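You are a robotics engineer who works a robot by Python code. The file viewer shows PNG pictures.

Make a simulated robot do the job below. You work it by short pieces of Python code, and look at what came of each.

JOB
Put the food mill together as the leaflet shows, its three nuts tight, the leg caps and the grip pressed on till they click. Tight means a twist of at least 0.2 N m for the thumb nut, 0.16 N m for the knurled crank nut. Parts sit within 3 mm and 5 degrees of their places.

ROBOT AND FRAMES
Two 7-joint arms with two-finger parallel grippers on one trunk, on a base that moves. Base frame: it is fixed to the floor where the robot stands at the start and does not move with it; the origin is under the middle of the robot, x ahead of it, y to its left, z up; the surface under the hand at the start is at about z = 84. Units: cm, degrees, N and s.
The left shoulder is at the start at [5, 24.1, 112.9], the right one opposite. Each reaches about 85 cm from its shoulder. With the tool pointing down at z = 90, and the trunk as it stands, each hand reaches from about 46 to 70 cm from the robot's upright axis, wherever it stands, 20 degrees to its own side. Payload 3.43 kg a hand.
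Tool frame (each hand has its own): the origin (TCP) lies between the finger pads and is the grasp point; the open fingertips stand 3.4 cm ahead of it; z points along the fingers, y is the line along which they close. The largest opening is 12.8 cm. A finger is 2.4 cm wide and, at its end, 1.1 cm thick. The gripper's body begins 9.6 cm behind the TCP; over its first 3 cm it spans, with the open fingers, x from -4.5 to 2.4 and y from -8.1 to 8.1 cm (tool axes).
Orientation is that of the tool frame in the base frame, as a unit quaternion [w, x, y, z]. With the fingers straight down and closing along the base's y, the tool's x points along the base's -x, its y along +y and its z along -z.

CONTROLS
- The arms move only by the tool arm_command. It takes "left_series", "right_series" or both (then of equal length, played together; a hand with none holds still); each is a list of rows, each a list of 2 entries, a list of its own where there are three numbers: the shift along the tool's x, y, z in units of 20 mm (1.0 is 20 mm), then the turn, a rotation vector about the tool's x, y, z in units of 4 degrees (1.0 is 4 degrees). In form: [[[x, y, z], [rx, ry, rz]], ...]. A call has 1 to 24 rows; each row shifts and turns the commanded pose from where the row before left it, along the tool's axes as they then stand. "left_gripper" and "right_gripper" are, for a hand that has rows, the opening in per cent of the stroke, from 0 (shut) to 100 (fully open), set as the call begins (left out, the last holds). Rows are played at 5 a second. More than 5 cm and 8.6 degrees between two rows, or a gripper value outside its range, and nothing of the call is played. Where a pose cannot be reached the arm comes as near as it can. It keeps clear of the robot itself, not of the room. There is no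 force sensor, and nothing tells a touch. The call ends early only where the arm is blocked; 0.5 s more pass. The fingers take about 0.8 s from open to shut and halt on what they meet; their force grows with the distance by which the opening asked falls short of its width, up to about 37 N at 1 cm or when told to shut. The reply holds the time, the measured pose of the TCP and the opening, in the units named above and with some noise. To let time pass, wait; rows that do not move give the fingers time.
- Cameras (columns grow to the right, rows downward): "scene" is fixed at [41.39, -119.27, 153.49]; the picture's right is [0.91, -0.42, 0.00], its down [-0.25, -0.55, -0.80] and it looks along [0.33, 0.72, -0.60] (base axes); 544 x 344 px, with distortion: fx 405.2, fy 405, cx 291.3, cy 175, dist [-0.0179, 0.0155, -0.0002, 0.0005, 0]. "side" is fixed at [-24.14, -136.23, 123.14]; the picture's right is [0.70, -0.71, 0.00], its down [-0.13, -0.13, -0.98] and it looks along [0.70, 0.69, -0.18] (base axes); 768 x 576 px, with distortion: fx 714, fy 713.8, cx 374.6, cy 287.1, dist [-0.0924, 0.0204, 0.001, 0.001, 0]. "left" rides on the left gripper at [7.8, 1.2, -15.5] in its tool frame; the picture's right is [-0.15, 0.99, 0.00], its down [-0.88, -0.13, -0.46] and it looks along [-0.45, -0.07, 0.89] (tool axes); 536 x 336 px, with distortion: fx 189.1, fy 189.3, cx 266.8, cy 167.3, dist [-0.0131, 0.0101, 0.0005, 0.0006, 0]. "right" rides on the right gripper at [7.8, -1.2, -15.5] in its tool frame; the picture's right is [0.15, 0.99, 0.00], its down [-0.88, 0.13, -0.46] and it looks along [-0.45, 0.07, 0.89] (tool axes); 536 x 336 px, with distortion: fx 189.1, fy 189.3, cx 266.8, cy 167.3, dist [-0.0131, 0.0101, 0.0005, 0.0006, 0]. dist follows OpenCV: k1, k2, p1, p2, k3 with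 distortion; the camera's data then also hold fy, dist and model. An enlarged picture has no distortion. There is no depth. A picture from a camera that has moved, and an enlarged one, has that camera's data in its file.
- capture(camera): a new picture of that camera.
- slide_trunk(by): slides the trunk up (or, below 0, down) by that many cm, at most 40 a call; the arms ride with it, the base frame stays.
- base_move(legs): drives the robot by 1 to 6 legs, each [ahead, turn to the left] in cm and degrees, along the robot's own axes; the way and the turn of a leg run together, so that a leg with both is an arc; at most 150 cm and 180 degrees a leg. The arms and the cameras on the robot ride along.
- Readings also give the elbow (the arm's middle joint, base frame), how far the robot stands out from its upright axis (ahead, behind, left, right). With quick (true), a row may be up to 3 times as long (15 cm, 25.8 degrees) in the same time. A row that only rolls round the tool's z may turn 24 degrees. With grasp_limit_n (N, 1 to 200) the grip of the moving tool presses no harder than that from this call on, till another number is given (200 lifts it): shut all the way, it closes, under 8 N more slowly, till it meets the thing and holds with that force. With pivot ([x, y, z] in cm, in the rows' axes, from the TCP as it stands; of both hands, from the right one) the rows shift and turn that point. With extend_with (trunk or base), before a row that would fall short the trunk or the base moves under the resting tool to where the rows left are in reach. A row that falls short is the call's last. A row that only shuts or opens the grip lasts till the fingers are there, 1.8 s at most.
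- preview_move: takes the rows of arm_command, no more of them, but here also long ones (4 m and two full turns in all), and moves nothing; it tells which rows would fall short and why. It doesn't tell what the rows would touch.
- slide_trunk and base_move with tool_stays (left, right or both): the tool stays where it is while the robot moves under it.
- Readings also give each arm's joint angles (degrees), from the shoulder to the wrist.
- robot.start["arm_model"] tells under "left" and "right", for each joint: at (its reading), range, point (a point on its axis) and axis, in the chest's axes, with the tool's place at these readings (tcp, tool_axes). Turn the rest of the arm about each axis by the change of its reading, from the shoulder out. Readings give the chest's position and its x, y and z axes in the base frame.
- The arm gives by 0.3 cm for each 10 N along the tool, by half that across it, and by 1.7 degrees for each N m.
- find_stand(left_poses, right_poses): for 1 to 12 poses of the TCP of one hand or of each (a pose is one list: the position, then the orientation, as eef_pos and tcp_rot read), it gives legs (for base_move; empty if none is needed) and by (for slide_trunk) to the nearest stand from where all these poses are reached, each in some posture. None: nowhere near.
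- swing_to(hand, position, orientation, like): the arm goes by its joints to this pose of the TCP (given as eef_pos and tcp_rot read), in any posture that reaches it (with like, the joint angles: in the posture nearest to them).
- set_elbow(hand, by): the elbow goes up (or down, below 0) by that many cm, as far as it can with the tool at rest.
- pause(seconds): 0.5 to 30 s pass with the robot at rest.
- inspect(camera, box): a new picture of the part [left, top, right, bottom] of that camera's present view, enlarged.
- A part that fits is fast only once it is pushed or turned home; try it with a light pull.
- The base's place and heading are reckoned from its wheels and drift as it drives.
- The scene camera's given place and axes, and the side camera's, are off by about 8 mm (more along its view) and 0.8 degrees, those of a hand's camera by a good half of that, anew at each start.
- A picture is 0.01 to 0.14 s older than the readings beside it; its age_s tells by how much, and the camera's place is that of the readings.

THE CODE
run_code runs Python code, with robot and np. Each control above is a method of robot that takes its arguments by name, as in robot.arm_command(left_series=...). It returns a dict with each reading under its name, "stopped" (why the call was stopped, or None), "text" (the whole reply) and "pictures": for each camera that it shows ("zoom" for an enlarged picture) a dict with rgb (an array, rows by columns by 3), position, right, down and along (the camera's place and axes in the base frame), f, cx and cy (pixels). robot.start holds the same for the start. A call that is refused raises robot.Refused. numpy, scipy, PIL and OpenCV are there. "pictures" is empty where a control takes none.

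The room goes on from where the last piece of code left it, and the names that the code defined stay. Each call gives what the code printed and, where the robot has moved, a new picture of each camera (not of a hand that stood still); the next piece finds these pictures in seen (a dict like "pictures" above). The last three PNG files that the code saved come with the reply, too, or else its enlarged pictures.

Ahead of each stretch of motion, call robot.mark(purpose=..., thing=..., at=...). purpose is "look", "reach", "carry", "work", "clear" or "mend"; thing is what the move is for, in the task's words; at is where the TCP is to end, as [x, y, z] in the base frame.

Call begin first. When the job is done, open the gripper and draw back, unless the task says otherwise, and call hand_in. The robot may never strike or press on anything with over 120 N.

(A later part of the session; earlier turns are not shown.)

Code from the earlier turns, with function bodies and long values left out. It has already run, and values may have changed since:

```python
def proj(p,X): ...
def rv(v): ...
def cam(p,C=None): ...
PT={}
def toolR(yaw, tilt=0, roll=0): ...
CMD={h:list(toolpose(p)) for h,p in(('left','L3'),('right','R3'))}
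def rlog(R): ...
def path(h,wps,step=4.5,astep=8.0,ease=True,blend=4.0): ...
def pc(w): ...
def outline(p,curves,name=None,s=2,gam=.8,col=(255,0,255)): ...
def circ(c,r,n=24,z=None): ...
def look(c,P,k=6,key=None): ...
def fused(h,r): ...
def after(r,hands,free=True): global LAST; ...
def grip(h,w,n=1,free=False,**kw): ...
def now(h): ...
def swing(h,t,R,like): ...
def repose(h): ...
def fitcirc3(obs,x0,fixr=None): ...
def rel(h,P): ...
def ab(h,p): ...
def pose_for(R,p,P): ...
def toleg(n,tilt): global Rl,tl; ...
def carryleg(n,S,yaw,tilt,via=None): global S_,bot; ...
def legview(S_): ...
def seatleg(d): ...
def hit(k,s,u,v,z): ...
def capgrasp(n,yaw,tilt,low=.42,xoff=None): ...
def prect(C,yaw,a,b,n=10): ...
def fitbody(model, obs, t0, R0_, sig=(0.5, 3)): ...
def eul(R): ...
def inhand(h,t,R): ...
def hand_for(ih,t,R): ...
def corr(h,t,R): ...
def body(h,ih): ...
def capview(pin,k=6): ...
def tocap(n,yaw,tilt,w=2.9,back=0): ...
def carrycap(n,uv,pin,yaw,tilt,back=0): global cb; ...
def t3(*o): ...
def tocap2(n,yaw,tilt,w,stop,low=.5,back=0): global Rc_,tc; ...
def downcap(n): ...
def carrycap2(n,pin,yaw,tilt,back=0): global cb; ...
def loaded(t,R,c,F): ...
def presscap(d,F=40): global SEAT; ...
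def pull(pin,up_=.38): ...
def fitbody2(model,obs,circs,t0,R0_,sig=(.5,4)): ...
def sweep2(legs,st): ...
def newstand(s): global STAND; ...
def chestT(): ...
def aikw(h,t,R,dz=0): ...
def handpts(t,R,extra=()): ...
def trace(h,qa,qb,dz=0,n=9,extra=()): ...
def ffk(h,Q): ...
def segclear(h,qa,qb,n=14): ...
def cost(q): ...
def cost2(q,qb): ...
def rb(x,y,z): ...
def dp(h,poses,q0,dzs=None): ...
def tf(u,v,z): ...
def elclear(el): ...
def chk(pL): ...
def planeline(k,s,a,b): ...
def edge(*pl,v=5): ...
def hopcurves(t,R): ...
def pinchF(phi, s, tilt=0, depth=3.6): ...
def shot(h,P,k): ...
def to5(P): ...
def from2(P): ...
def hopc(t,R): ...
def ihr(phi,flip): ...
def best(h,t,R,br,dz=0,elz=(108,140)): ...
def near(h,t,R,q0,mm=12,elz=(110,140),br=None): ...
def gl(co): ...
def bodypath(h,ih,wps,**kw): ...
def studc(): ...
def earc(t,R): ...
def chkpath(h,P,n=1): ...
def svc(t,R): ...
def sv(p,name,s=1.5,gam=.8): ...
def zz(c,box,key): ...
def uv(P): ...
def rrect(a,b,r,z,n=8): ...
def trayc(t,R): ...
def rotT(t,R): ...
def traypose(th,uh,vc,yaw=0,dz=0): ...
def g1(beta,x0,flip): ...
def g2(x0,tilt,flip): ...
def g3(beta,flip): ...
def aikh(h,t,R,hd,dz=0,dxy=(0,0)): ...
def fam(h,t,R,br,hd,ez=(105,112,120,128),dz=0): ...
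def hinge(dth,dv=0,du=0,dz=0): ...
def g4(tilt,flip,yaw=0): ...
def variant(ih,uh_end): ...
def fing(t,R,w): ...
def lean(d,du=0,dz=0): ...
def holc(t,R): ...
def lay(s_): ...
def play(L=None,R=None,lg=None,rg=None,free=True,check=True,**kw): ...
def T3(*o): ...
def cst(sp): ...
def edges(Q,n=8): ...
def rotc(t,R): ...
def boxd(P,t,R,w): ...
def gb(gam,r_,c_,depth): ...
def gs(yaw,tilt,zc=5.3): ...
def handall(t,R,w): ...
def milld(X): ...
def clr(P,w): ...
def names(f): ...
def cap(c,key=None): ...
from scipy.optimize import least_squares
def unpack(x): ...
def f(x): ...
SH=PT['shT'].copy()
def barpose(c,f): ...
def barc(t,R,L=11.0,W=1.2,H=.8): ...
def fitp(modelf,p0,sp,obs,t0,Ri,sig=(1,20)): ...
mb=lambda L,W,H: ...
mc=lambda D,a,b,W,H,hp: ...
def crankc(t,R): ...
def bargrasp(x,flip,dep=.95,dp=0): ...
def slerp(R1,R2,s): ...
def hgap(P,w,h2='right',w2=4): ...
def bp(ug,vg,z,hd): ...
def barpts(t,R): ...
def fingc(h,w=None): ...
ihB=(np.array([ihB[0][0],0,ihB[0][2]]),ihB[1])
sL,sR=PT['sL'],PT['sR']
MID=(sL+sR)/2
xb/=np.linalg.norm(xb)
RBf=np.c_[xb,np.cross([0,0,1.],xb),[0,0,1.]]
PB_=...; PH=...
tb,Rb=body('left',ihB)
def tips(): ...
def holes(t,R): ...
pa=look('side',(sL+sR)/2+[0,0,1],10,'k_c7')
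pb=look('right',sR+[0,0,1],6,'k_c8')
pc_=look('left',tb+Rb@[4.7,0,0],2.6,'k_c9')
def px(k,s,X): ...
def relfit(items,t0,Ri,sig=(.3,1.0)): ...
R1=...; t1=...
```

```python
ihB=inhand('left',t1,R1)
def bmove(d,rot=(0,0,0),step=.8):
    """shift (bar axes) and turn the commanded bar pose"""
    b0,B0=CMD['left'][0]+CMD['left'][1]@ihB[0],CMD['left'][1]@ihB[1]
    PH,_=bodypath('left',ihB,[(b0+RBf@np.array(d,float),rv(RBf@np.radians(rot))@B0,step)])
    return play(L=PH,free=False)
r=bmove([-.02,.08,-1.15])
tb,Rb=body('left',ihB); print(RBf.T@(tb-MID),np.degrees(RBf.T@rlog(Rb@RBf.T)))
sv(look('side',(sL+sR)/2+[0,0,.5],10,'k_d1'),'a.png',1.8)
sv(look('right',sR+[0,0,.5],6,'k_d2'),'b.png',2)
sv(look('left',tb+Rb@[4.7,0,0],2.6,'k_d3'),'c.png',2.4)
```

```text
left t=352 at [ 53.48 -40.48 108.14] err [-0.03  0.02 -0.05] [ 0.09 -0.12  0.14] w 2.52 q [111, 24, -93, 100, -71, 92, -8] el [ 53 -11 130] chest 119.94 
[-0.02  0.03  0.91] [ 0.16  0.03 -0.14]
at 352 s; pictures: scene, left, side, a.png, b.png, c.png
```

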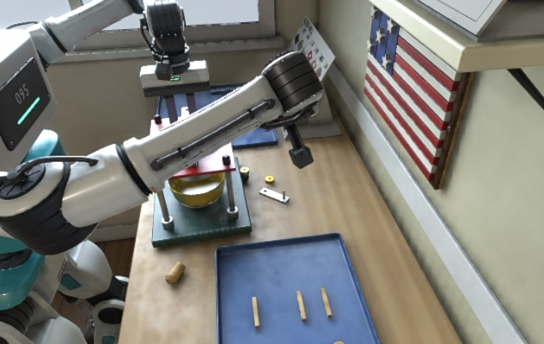

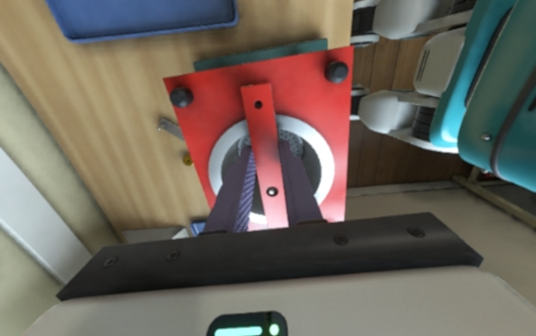

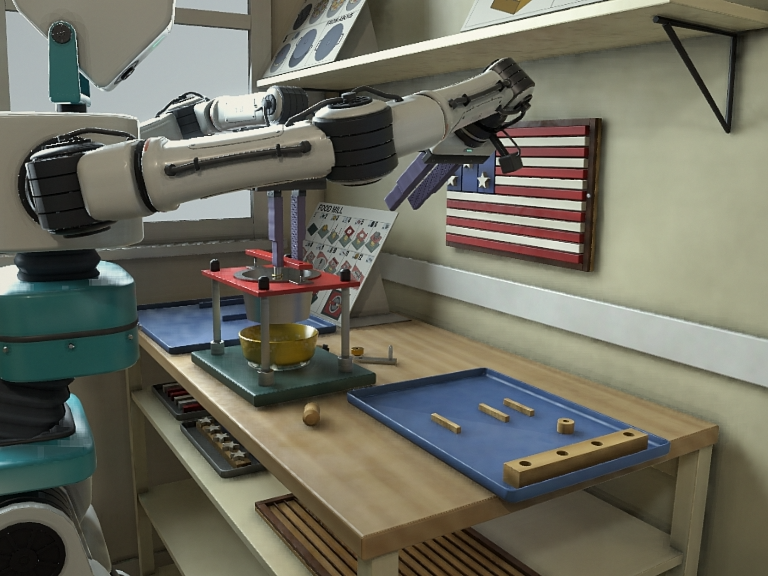

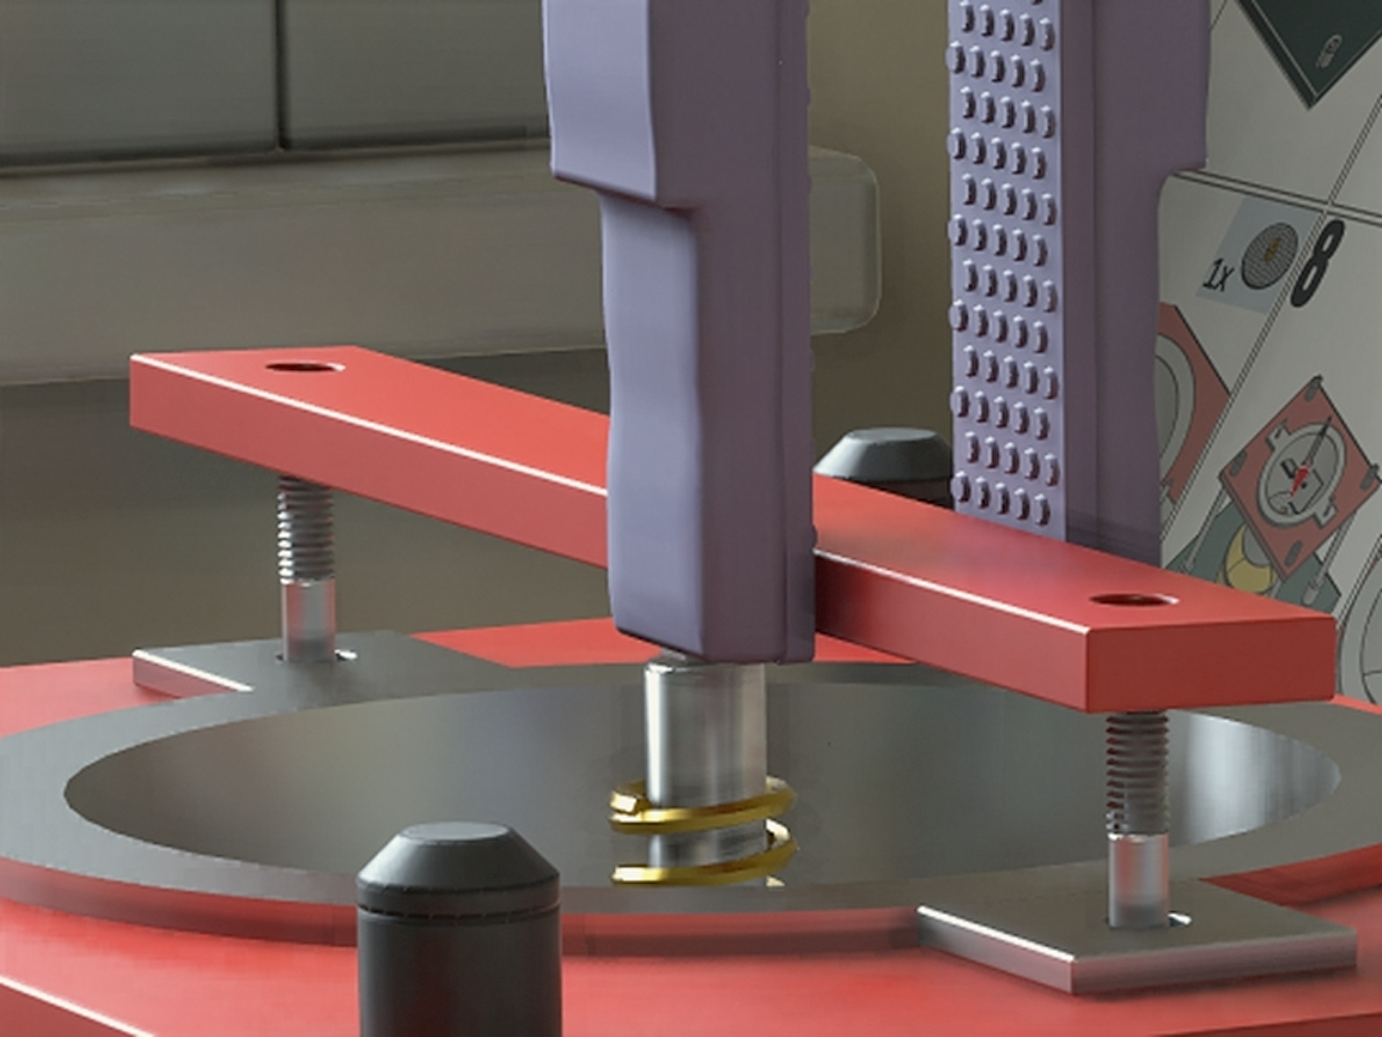

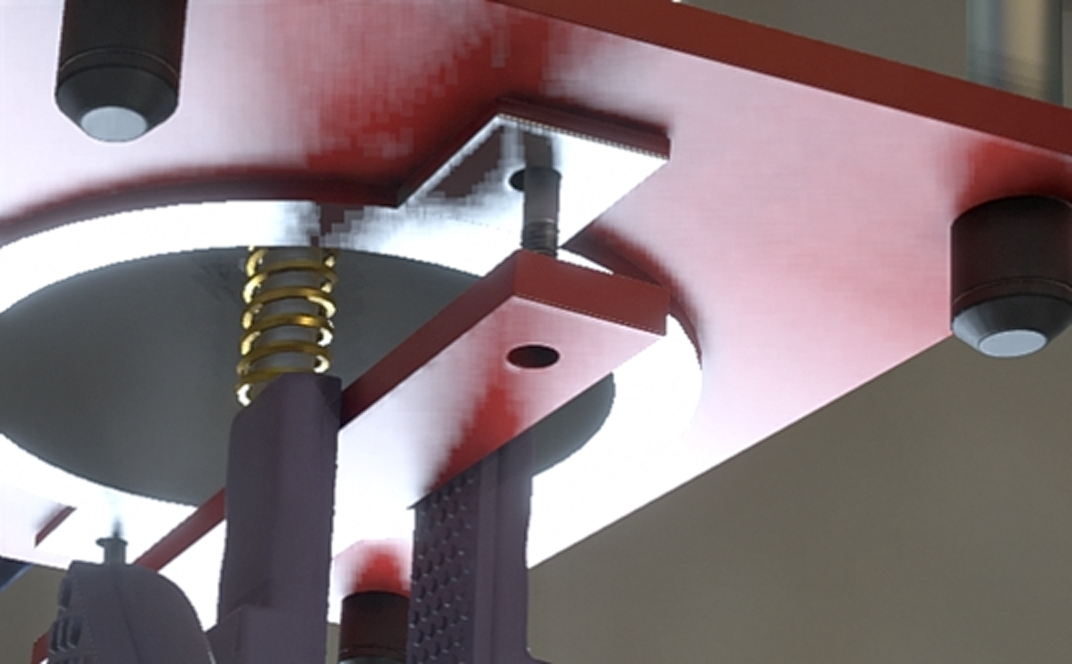

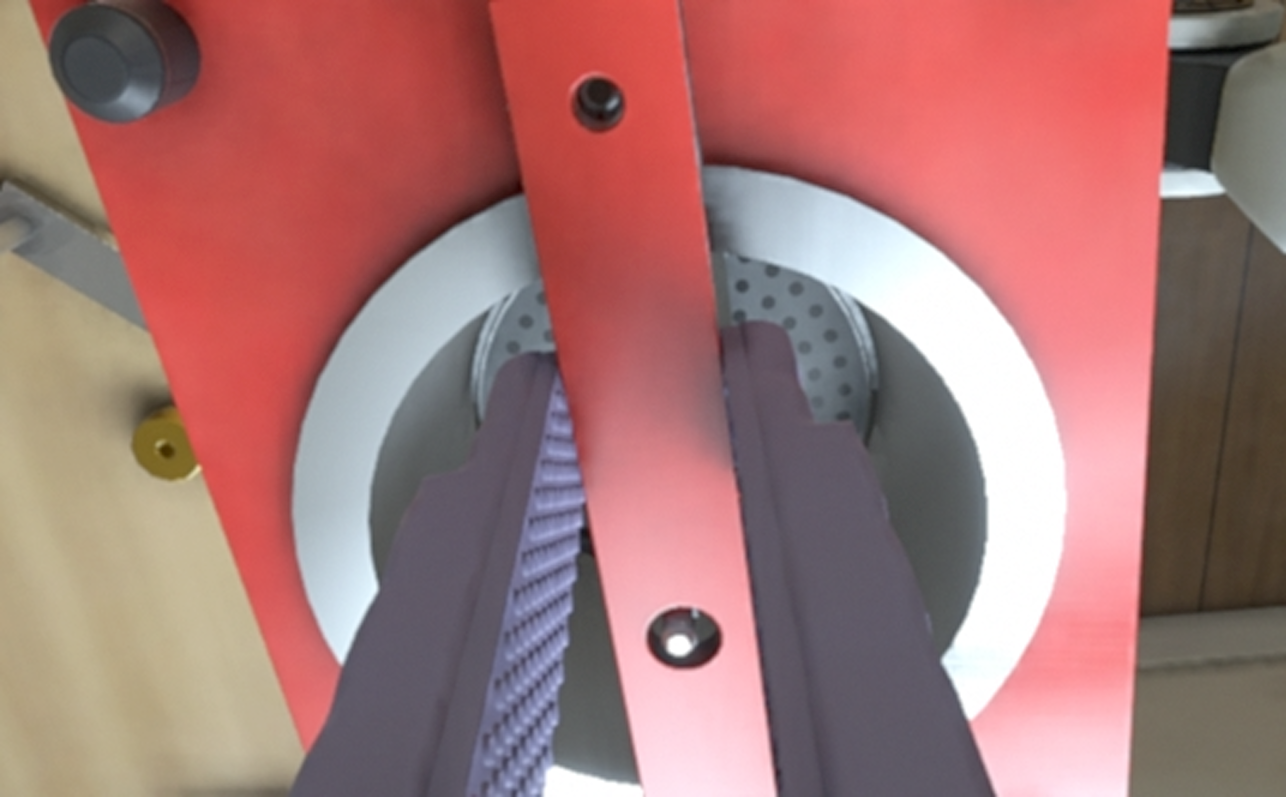

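```python
r=bmove([0,.03,-1.35],step=.45)
tb,Rb=body('left',ihB); print(RBf.T@(tb-MID),np.degrees(RBf.T@rlog(Rb@RBf.T)))
outline(look('side',(sL+sR)/2,10,'k_d4'),barc(tb,Rb,11,1.25,.8),'a.png',1.4)
outline(look('left',tb+Rb@[4.7,0,0],2.6,'k_d5'),holes(tb,Rb),'c.png',2)
```

```text
left t=353 at [ 53.45 -40.5  107.12] err [-0.09 -0.    0.28] [ 0.34 -0.27  0.15] w 2.52 q [110, 24, -94, 101, -72, 92, -8] el [ 53 -11 130] chest 119.95 
[ 0.    0.01 -0.09] [ 0.26  0.3  -0.13]
at 353 s; pictures: scene, left, side, a.png, c.png
```

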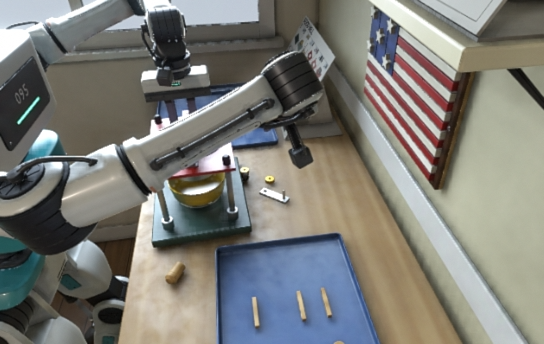

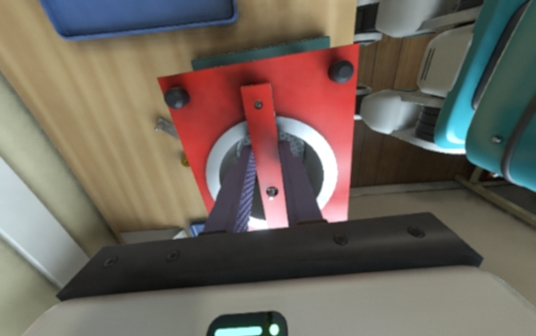

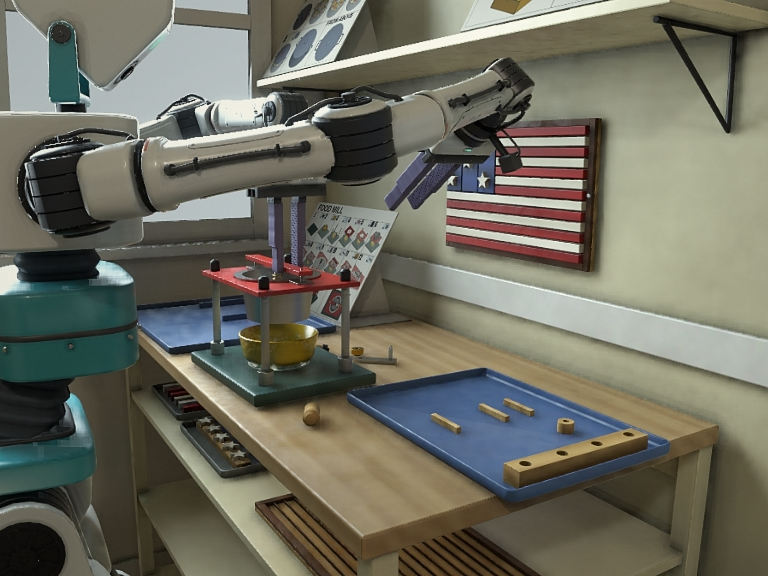

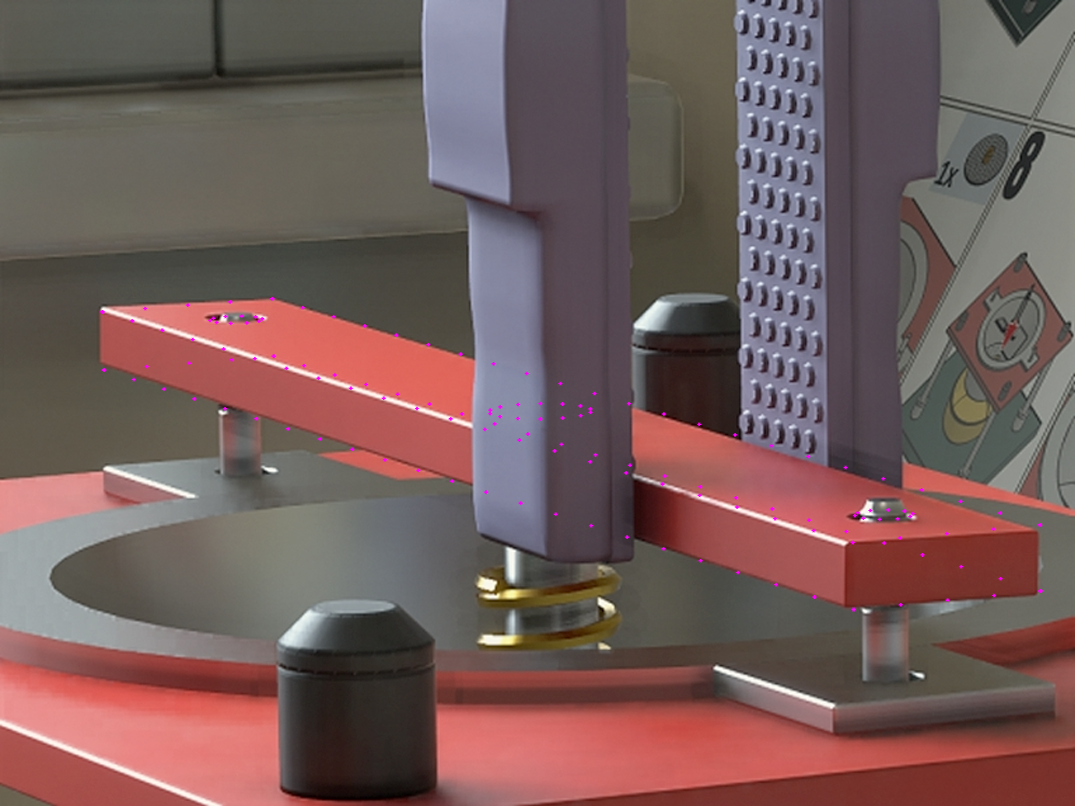

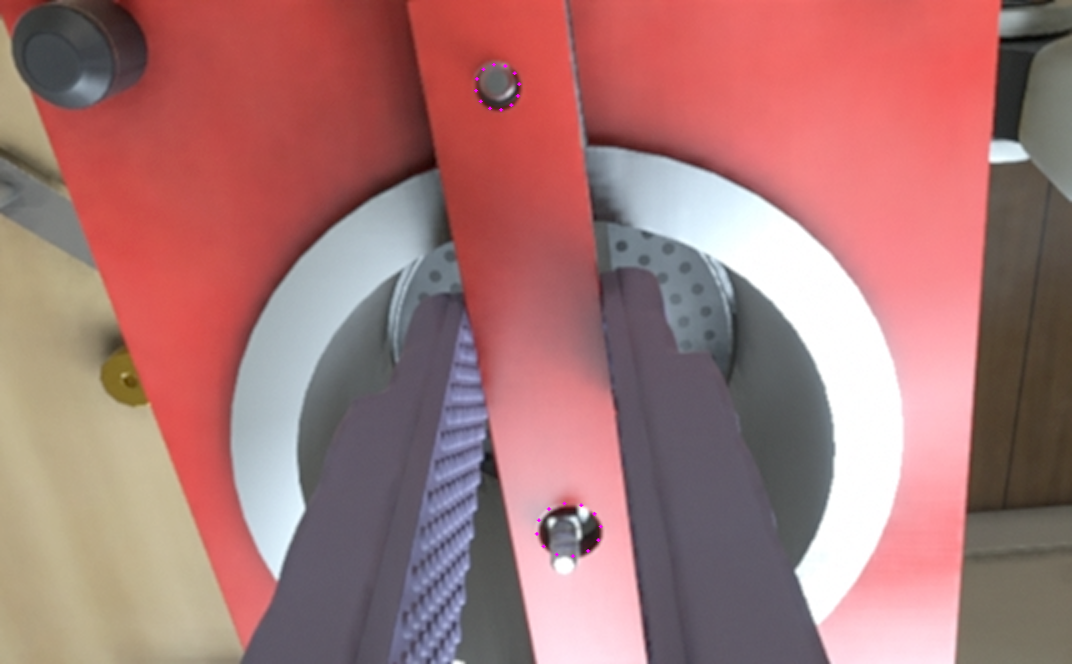

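```python
p=look('left',tb,12,'k_d6'); sv(p,'a.png',2)
outline(p,[tb+circ([0,0,0],.7,24,0)@Rb.T,tb+circ([0,0,0],.7,24,-.8)@Rb.T,circ(tb,.2,12,105.85)],'b.png',2)
sv(look('right',tb,10,'k_d7'),'c.png',2)
```

```text
at 353 s; pictures: a.png, b.png, c.png
```

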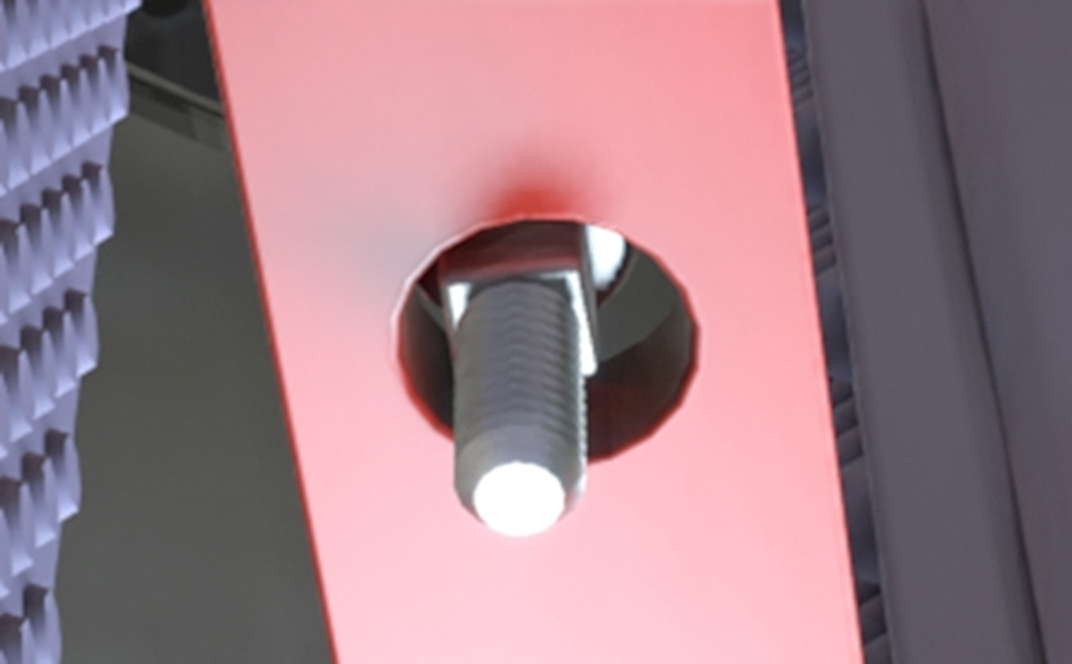

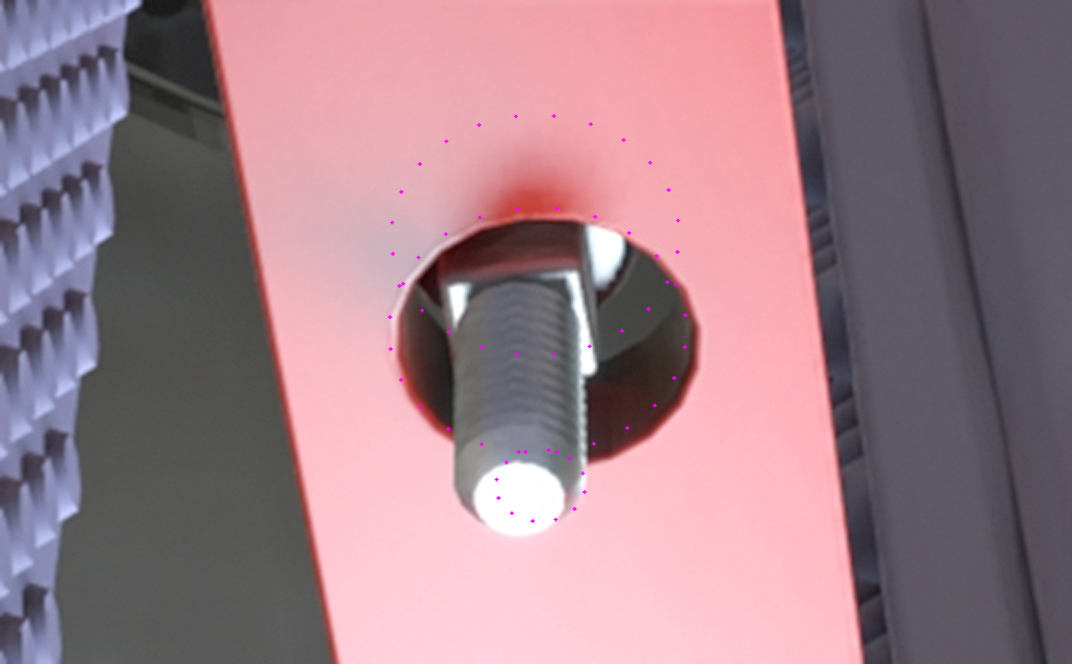

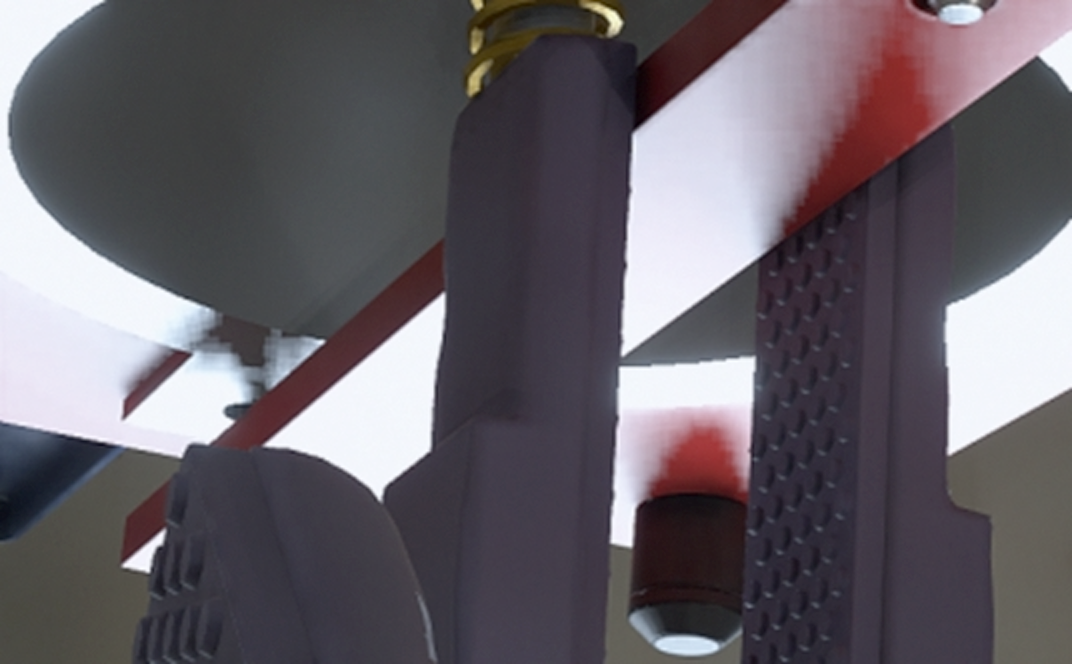

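```python
b0,B0=CMD['left'][0]+CMD['left'][1]@ihB[0],CMD['left'][1]@ihB[1]
W=[(b0+RBf@np.array(d),B0) for d in([0,.02,.36],[0,.11,.38],[0,.11,.05],[0,.11,-.25])]
r=play(L=[hand_for(ihB,*w) for w in W],free=False)
tb,Rb=body('left',ihB); print(RBf.T@(tb-MID),np.degrees(RBf.T@rlog(Rb@RBf.T)))
outline(look('side',(sL+sR)/2,10,'k_d8'),barc(tb,Rb,11,1.25,.8),'a.png',1.4)
outline(look('left',tb+Rb@[4.7,0,0],2.6,'k_d9'),holes(tb,Rb),'c.png',2)
```

```text
left t=354 at [ 53.57 -40.48 106.57] err [-0.08  0.04 -0.02] [ 0.11 -0.02  0.14] w 2.52 q [109, 24, -94, 101, -72, 91, -8] el [ 53 -11 129] chest 119.94 
[-0.02  0.11 -0.66] [ 0.06  0.03 -0.14]
at 354 s; pictures: scene, left, side, a.png, c.png
```

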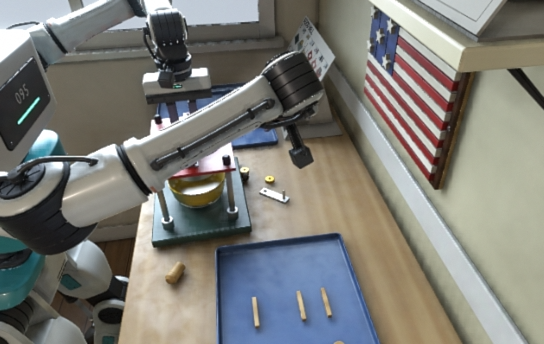

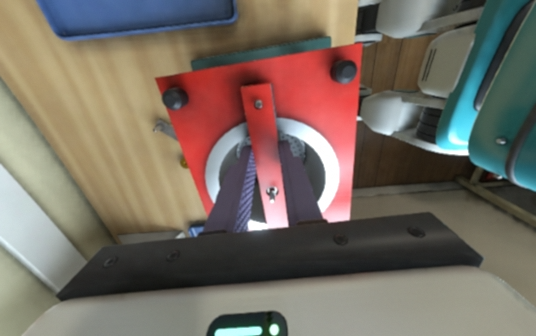

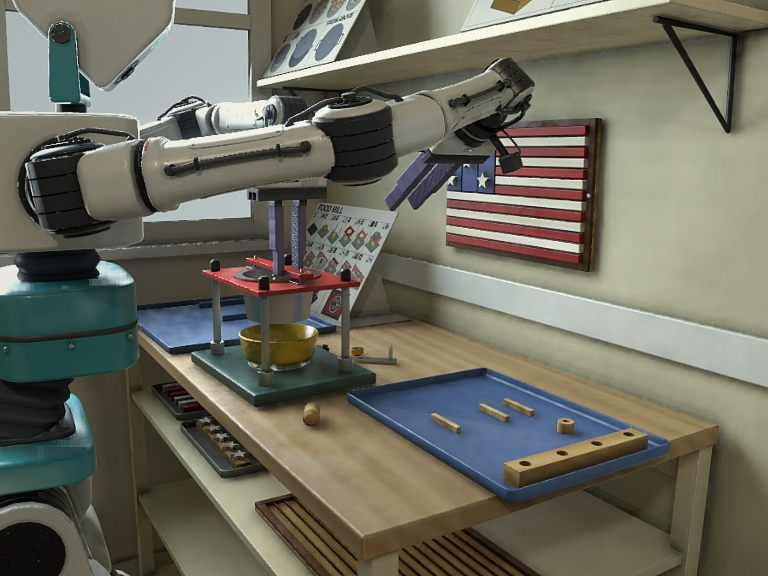

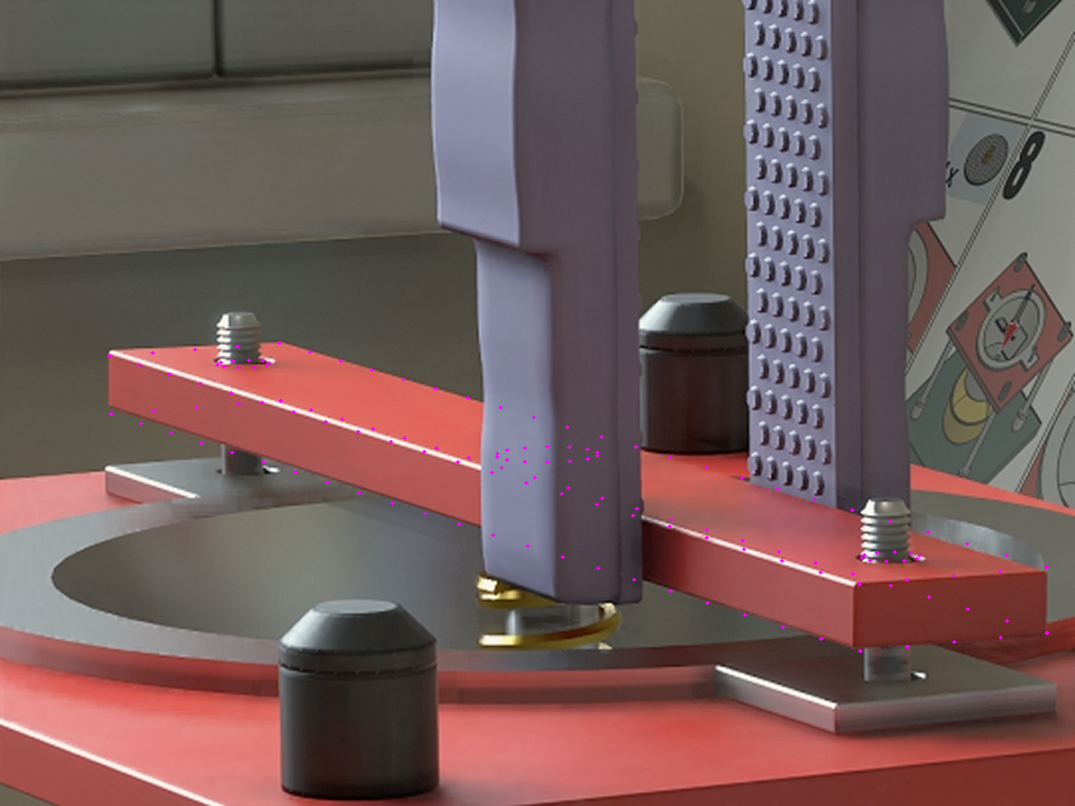

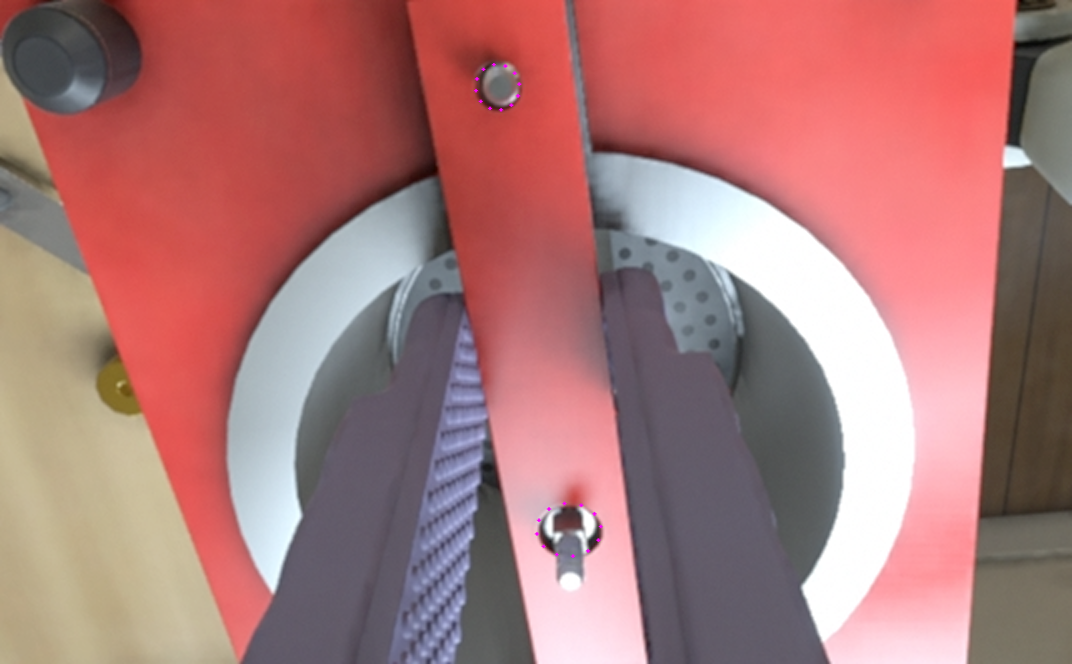

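```python
r=bmove([0,-.04,-.6],step=.4)
tb,Rb=body('left',ihB); print(RBf.T@(tb-MID),np.degrees(RBf.T@rlog(Rb@RBf.T)))
sv(look('side',(sL+sR)/2-[0,0,1],10,'k_e1'),'a.png',1.4)
robot.mark(purpose='clear',thing='red bar',at=(CMD['left'][0]+[0,0,6]).tolist())
r=grip('left',3.1)
sv(look('side',(sL+sR)/2-[0,0,1],10,'k_e2'),'b.png',1.4)
outline(look('left',tb+Rb@[4.7,0,0],2.6,'k_e3'),holes(tb,Rb),'c.png',2)
```

```text
left t=355 at [ 53.66 -40.42 105.96] err [ 0.05  0.1  -0.03] [-0.02 -0.08  0.24] w 2.52 q [109, 24, -95, 101, -73, 90, -8] el [ 53 -11 129] chest 119.94 
[-0.1   0.19 -1.28] [ 0.14 -0.08 -0.04]
left t=356 at [ 53.67 -40.39 105.96] err [ 0.06  0.13 -0.03] [ 0.01 -0.07  0.24] w 3.12 q [109, 24, -95, 101, -73, 90, -8] el [ 53 -11 129] chest 119.94
at 356 s; pictures: scene, left, side, a.png, b.png, c.png
```

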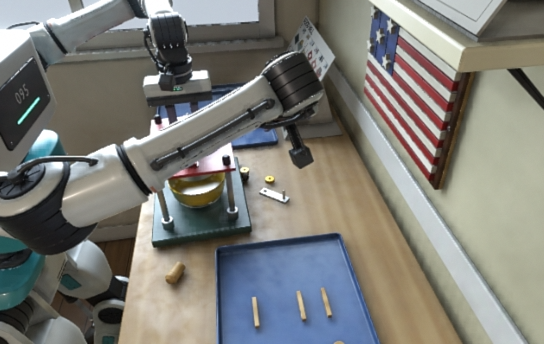

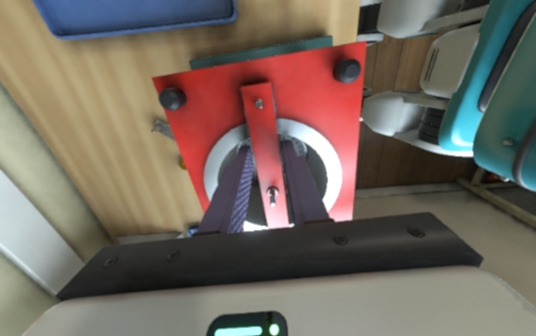

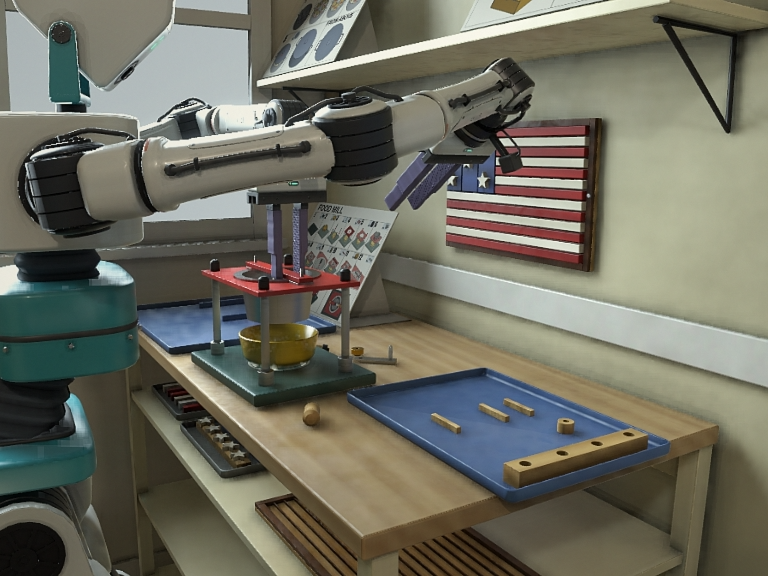

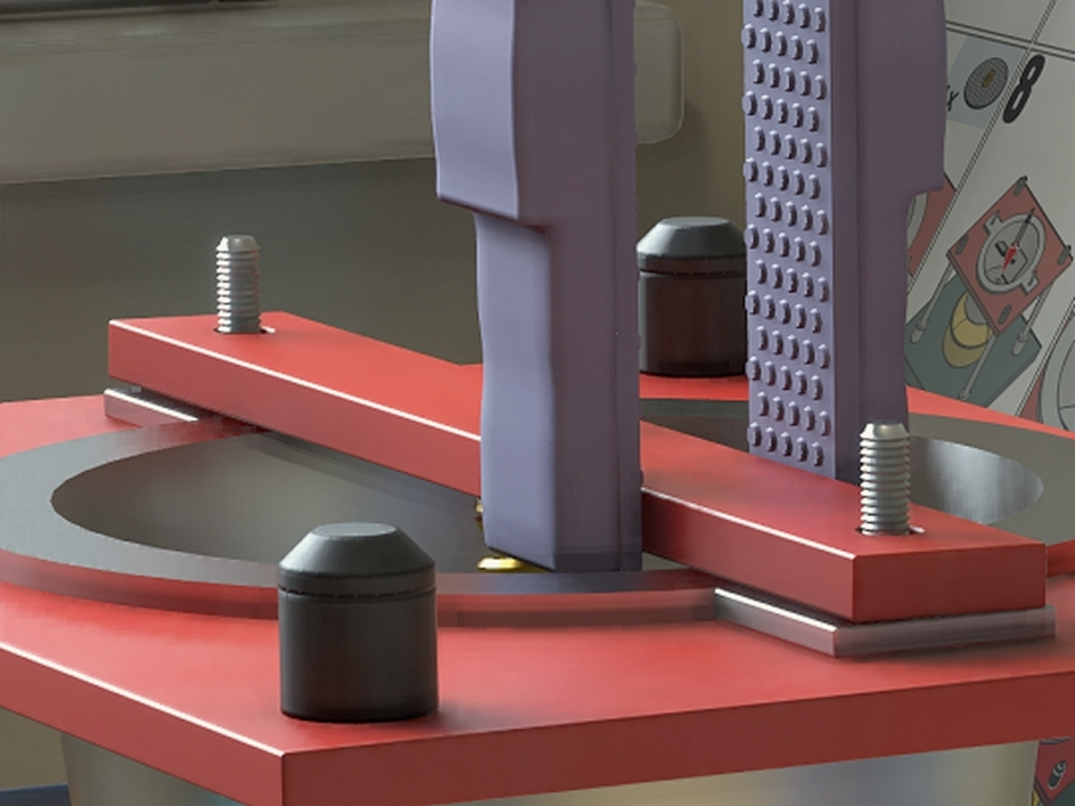

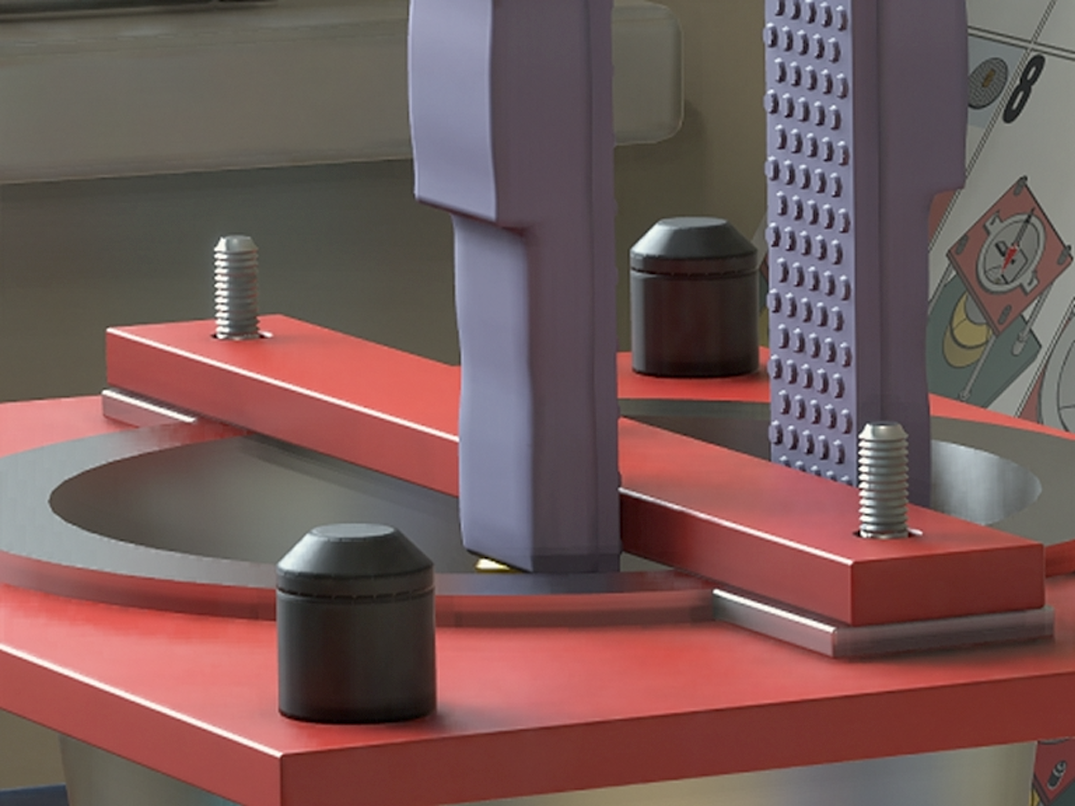

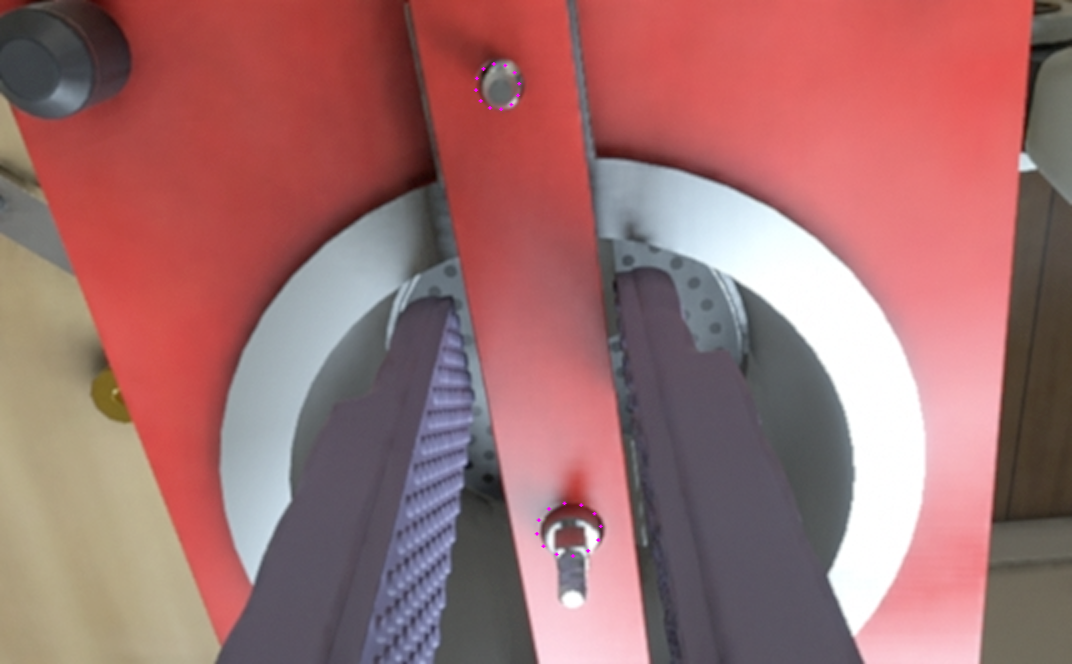

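```python
N1=PT['nut1'].copy()
Rn=toolR(185); tN=np.r_[N1[:2],84.4+3.4]
a,A=CMD['left']
PA=path('left',[(a+[0,0,5],A,2.5),(tf(79.5,-19.5,111.5),toolR(165)),(np.r_[N1[:2],101],Rn),(tN+[0,0,2.1],Rn,3)],blend=4,astep=8.4)
chkpath('left',PA,3); clr(PA,3.9); print(hgap(PA,3.9))
robot.mark(purpose='reach',thing='thumb nut',at=tN.tolist())
r=play(L=PA[:2]) if False else None
r=play(L=PA,lg=pc(3.3))
def nutc(t,R=np.eye(3),r_=1.3,h=1.1): return [t+circ([0,0,0],q,n,z)@R.T for q,n,z in((r_,24,0),(r_,24,-h),(.3,8,0))]
outline(look('left',N1,4,'k_f1'),nutc(N1),'a.png',2)
outline(look('scene',tf(75,-15,85),8,'k_f2'),nutc(N1)+nutc(PT['nut2']),'b.png',2)
sv(cap('left','k_f3'),'c.png',2)
```

```text
[ 53.6 -40.5 107.3] low 103.8 ([112, 24, -96, 100, -70, 90, -9], array([ 53., -11., 131.]))
[ 57.5 -40.  111.1] low 107.6 ([115, 23, -97, 91, -67, 94, 0], array([ 52., -11., 132.]))
[ 62.7 -39.4 111.2] low 107.8 ([114, 22, -99, 80, -68, 95, 14], array([ 53., -11., 132.]))
[ 67.9 -38.7 111.4] low 108.0 ([113, 19, -101, 66, -69, 96, 27], array([ 53., -13., 131.]))
[ 72.5 -37.9 109.3] low 105.9 ([109, 16, -102, 54, -71, 95, 42], array([ 53., -15., 129.]))
[ 73.7 -37.   99.8] low 96.4 ([101, 18, -105, 57, -75, 86, 58], array([ 55., -14., 125.]))
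[ 73.8 -37.   91.2] low 87.8 ([92, 18, -106, 56, -80, 78, 59], array([ 55., -14., 120.]))
[ 73.8 -37.   89.9] low 86.5 ([91, 18, -106, 55, -80, 77, 59], array([ 55., -14., 120.]))
mill gap [1.5, 4.4, 4.8, 5.0, 5.3, 5.4, 5.4, 5.5, 5.5, 5.9, 6.8, 7.7, 8.3, 7.7, 7.7, 6.5, 4.6, 3.4, 3.3, 3.2] low 86.5
[9.2, 10.7, 10.7, 11.0, 10.9, 11.2, 11.7, 11.9, 11.7, 11.7, 11.8, 12.4, 12.7, 12.6, 12.6, 12.9, 13.8, 15.1, 16.8, 17.4]
left t=360 at [ 73.8  -36.82  89.69] err [-0.01  0.15 -0.21] [-0.15  0.18 -0.3 ] w 3.28 q [93, 17, -111, 56, -76, 75, 58] el [ 55 -14 121] chest 119.89
at 360 s; pictures: scene, left, side, a.png, b.png, c.png
```

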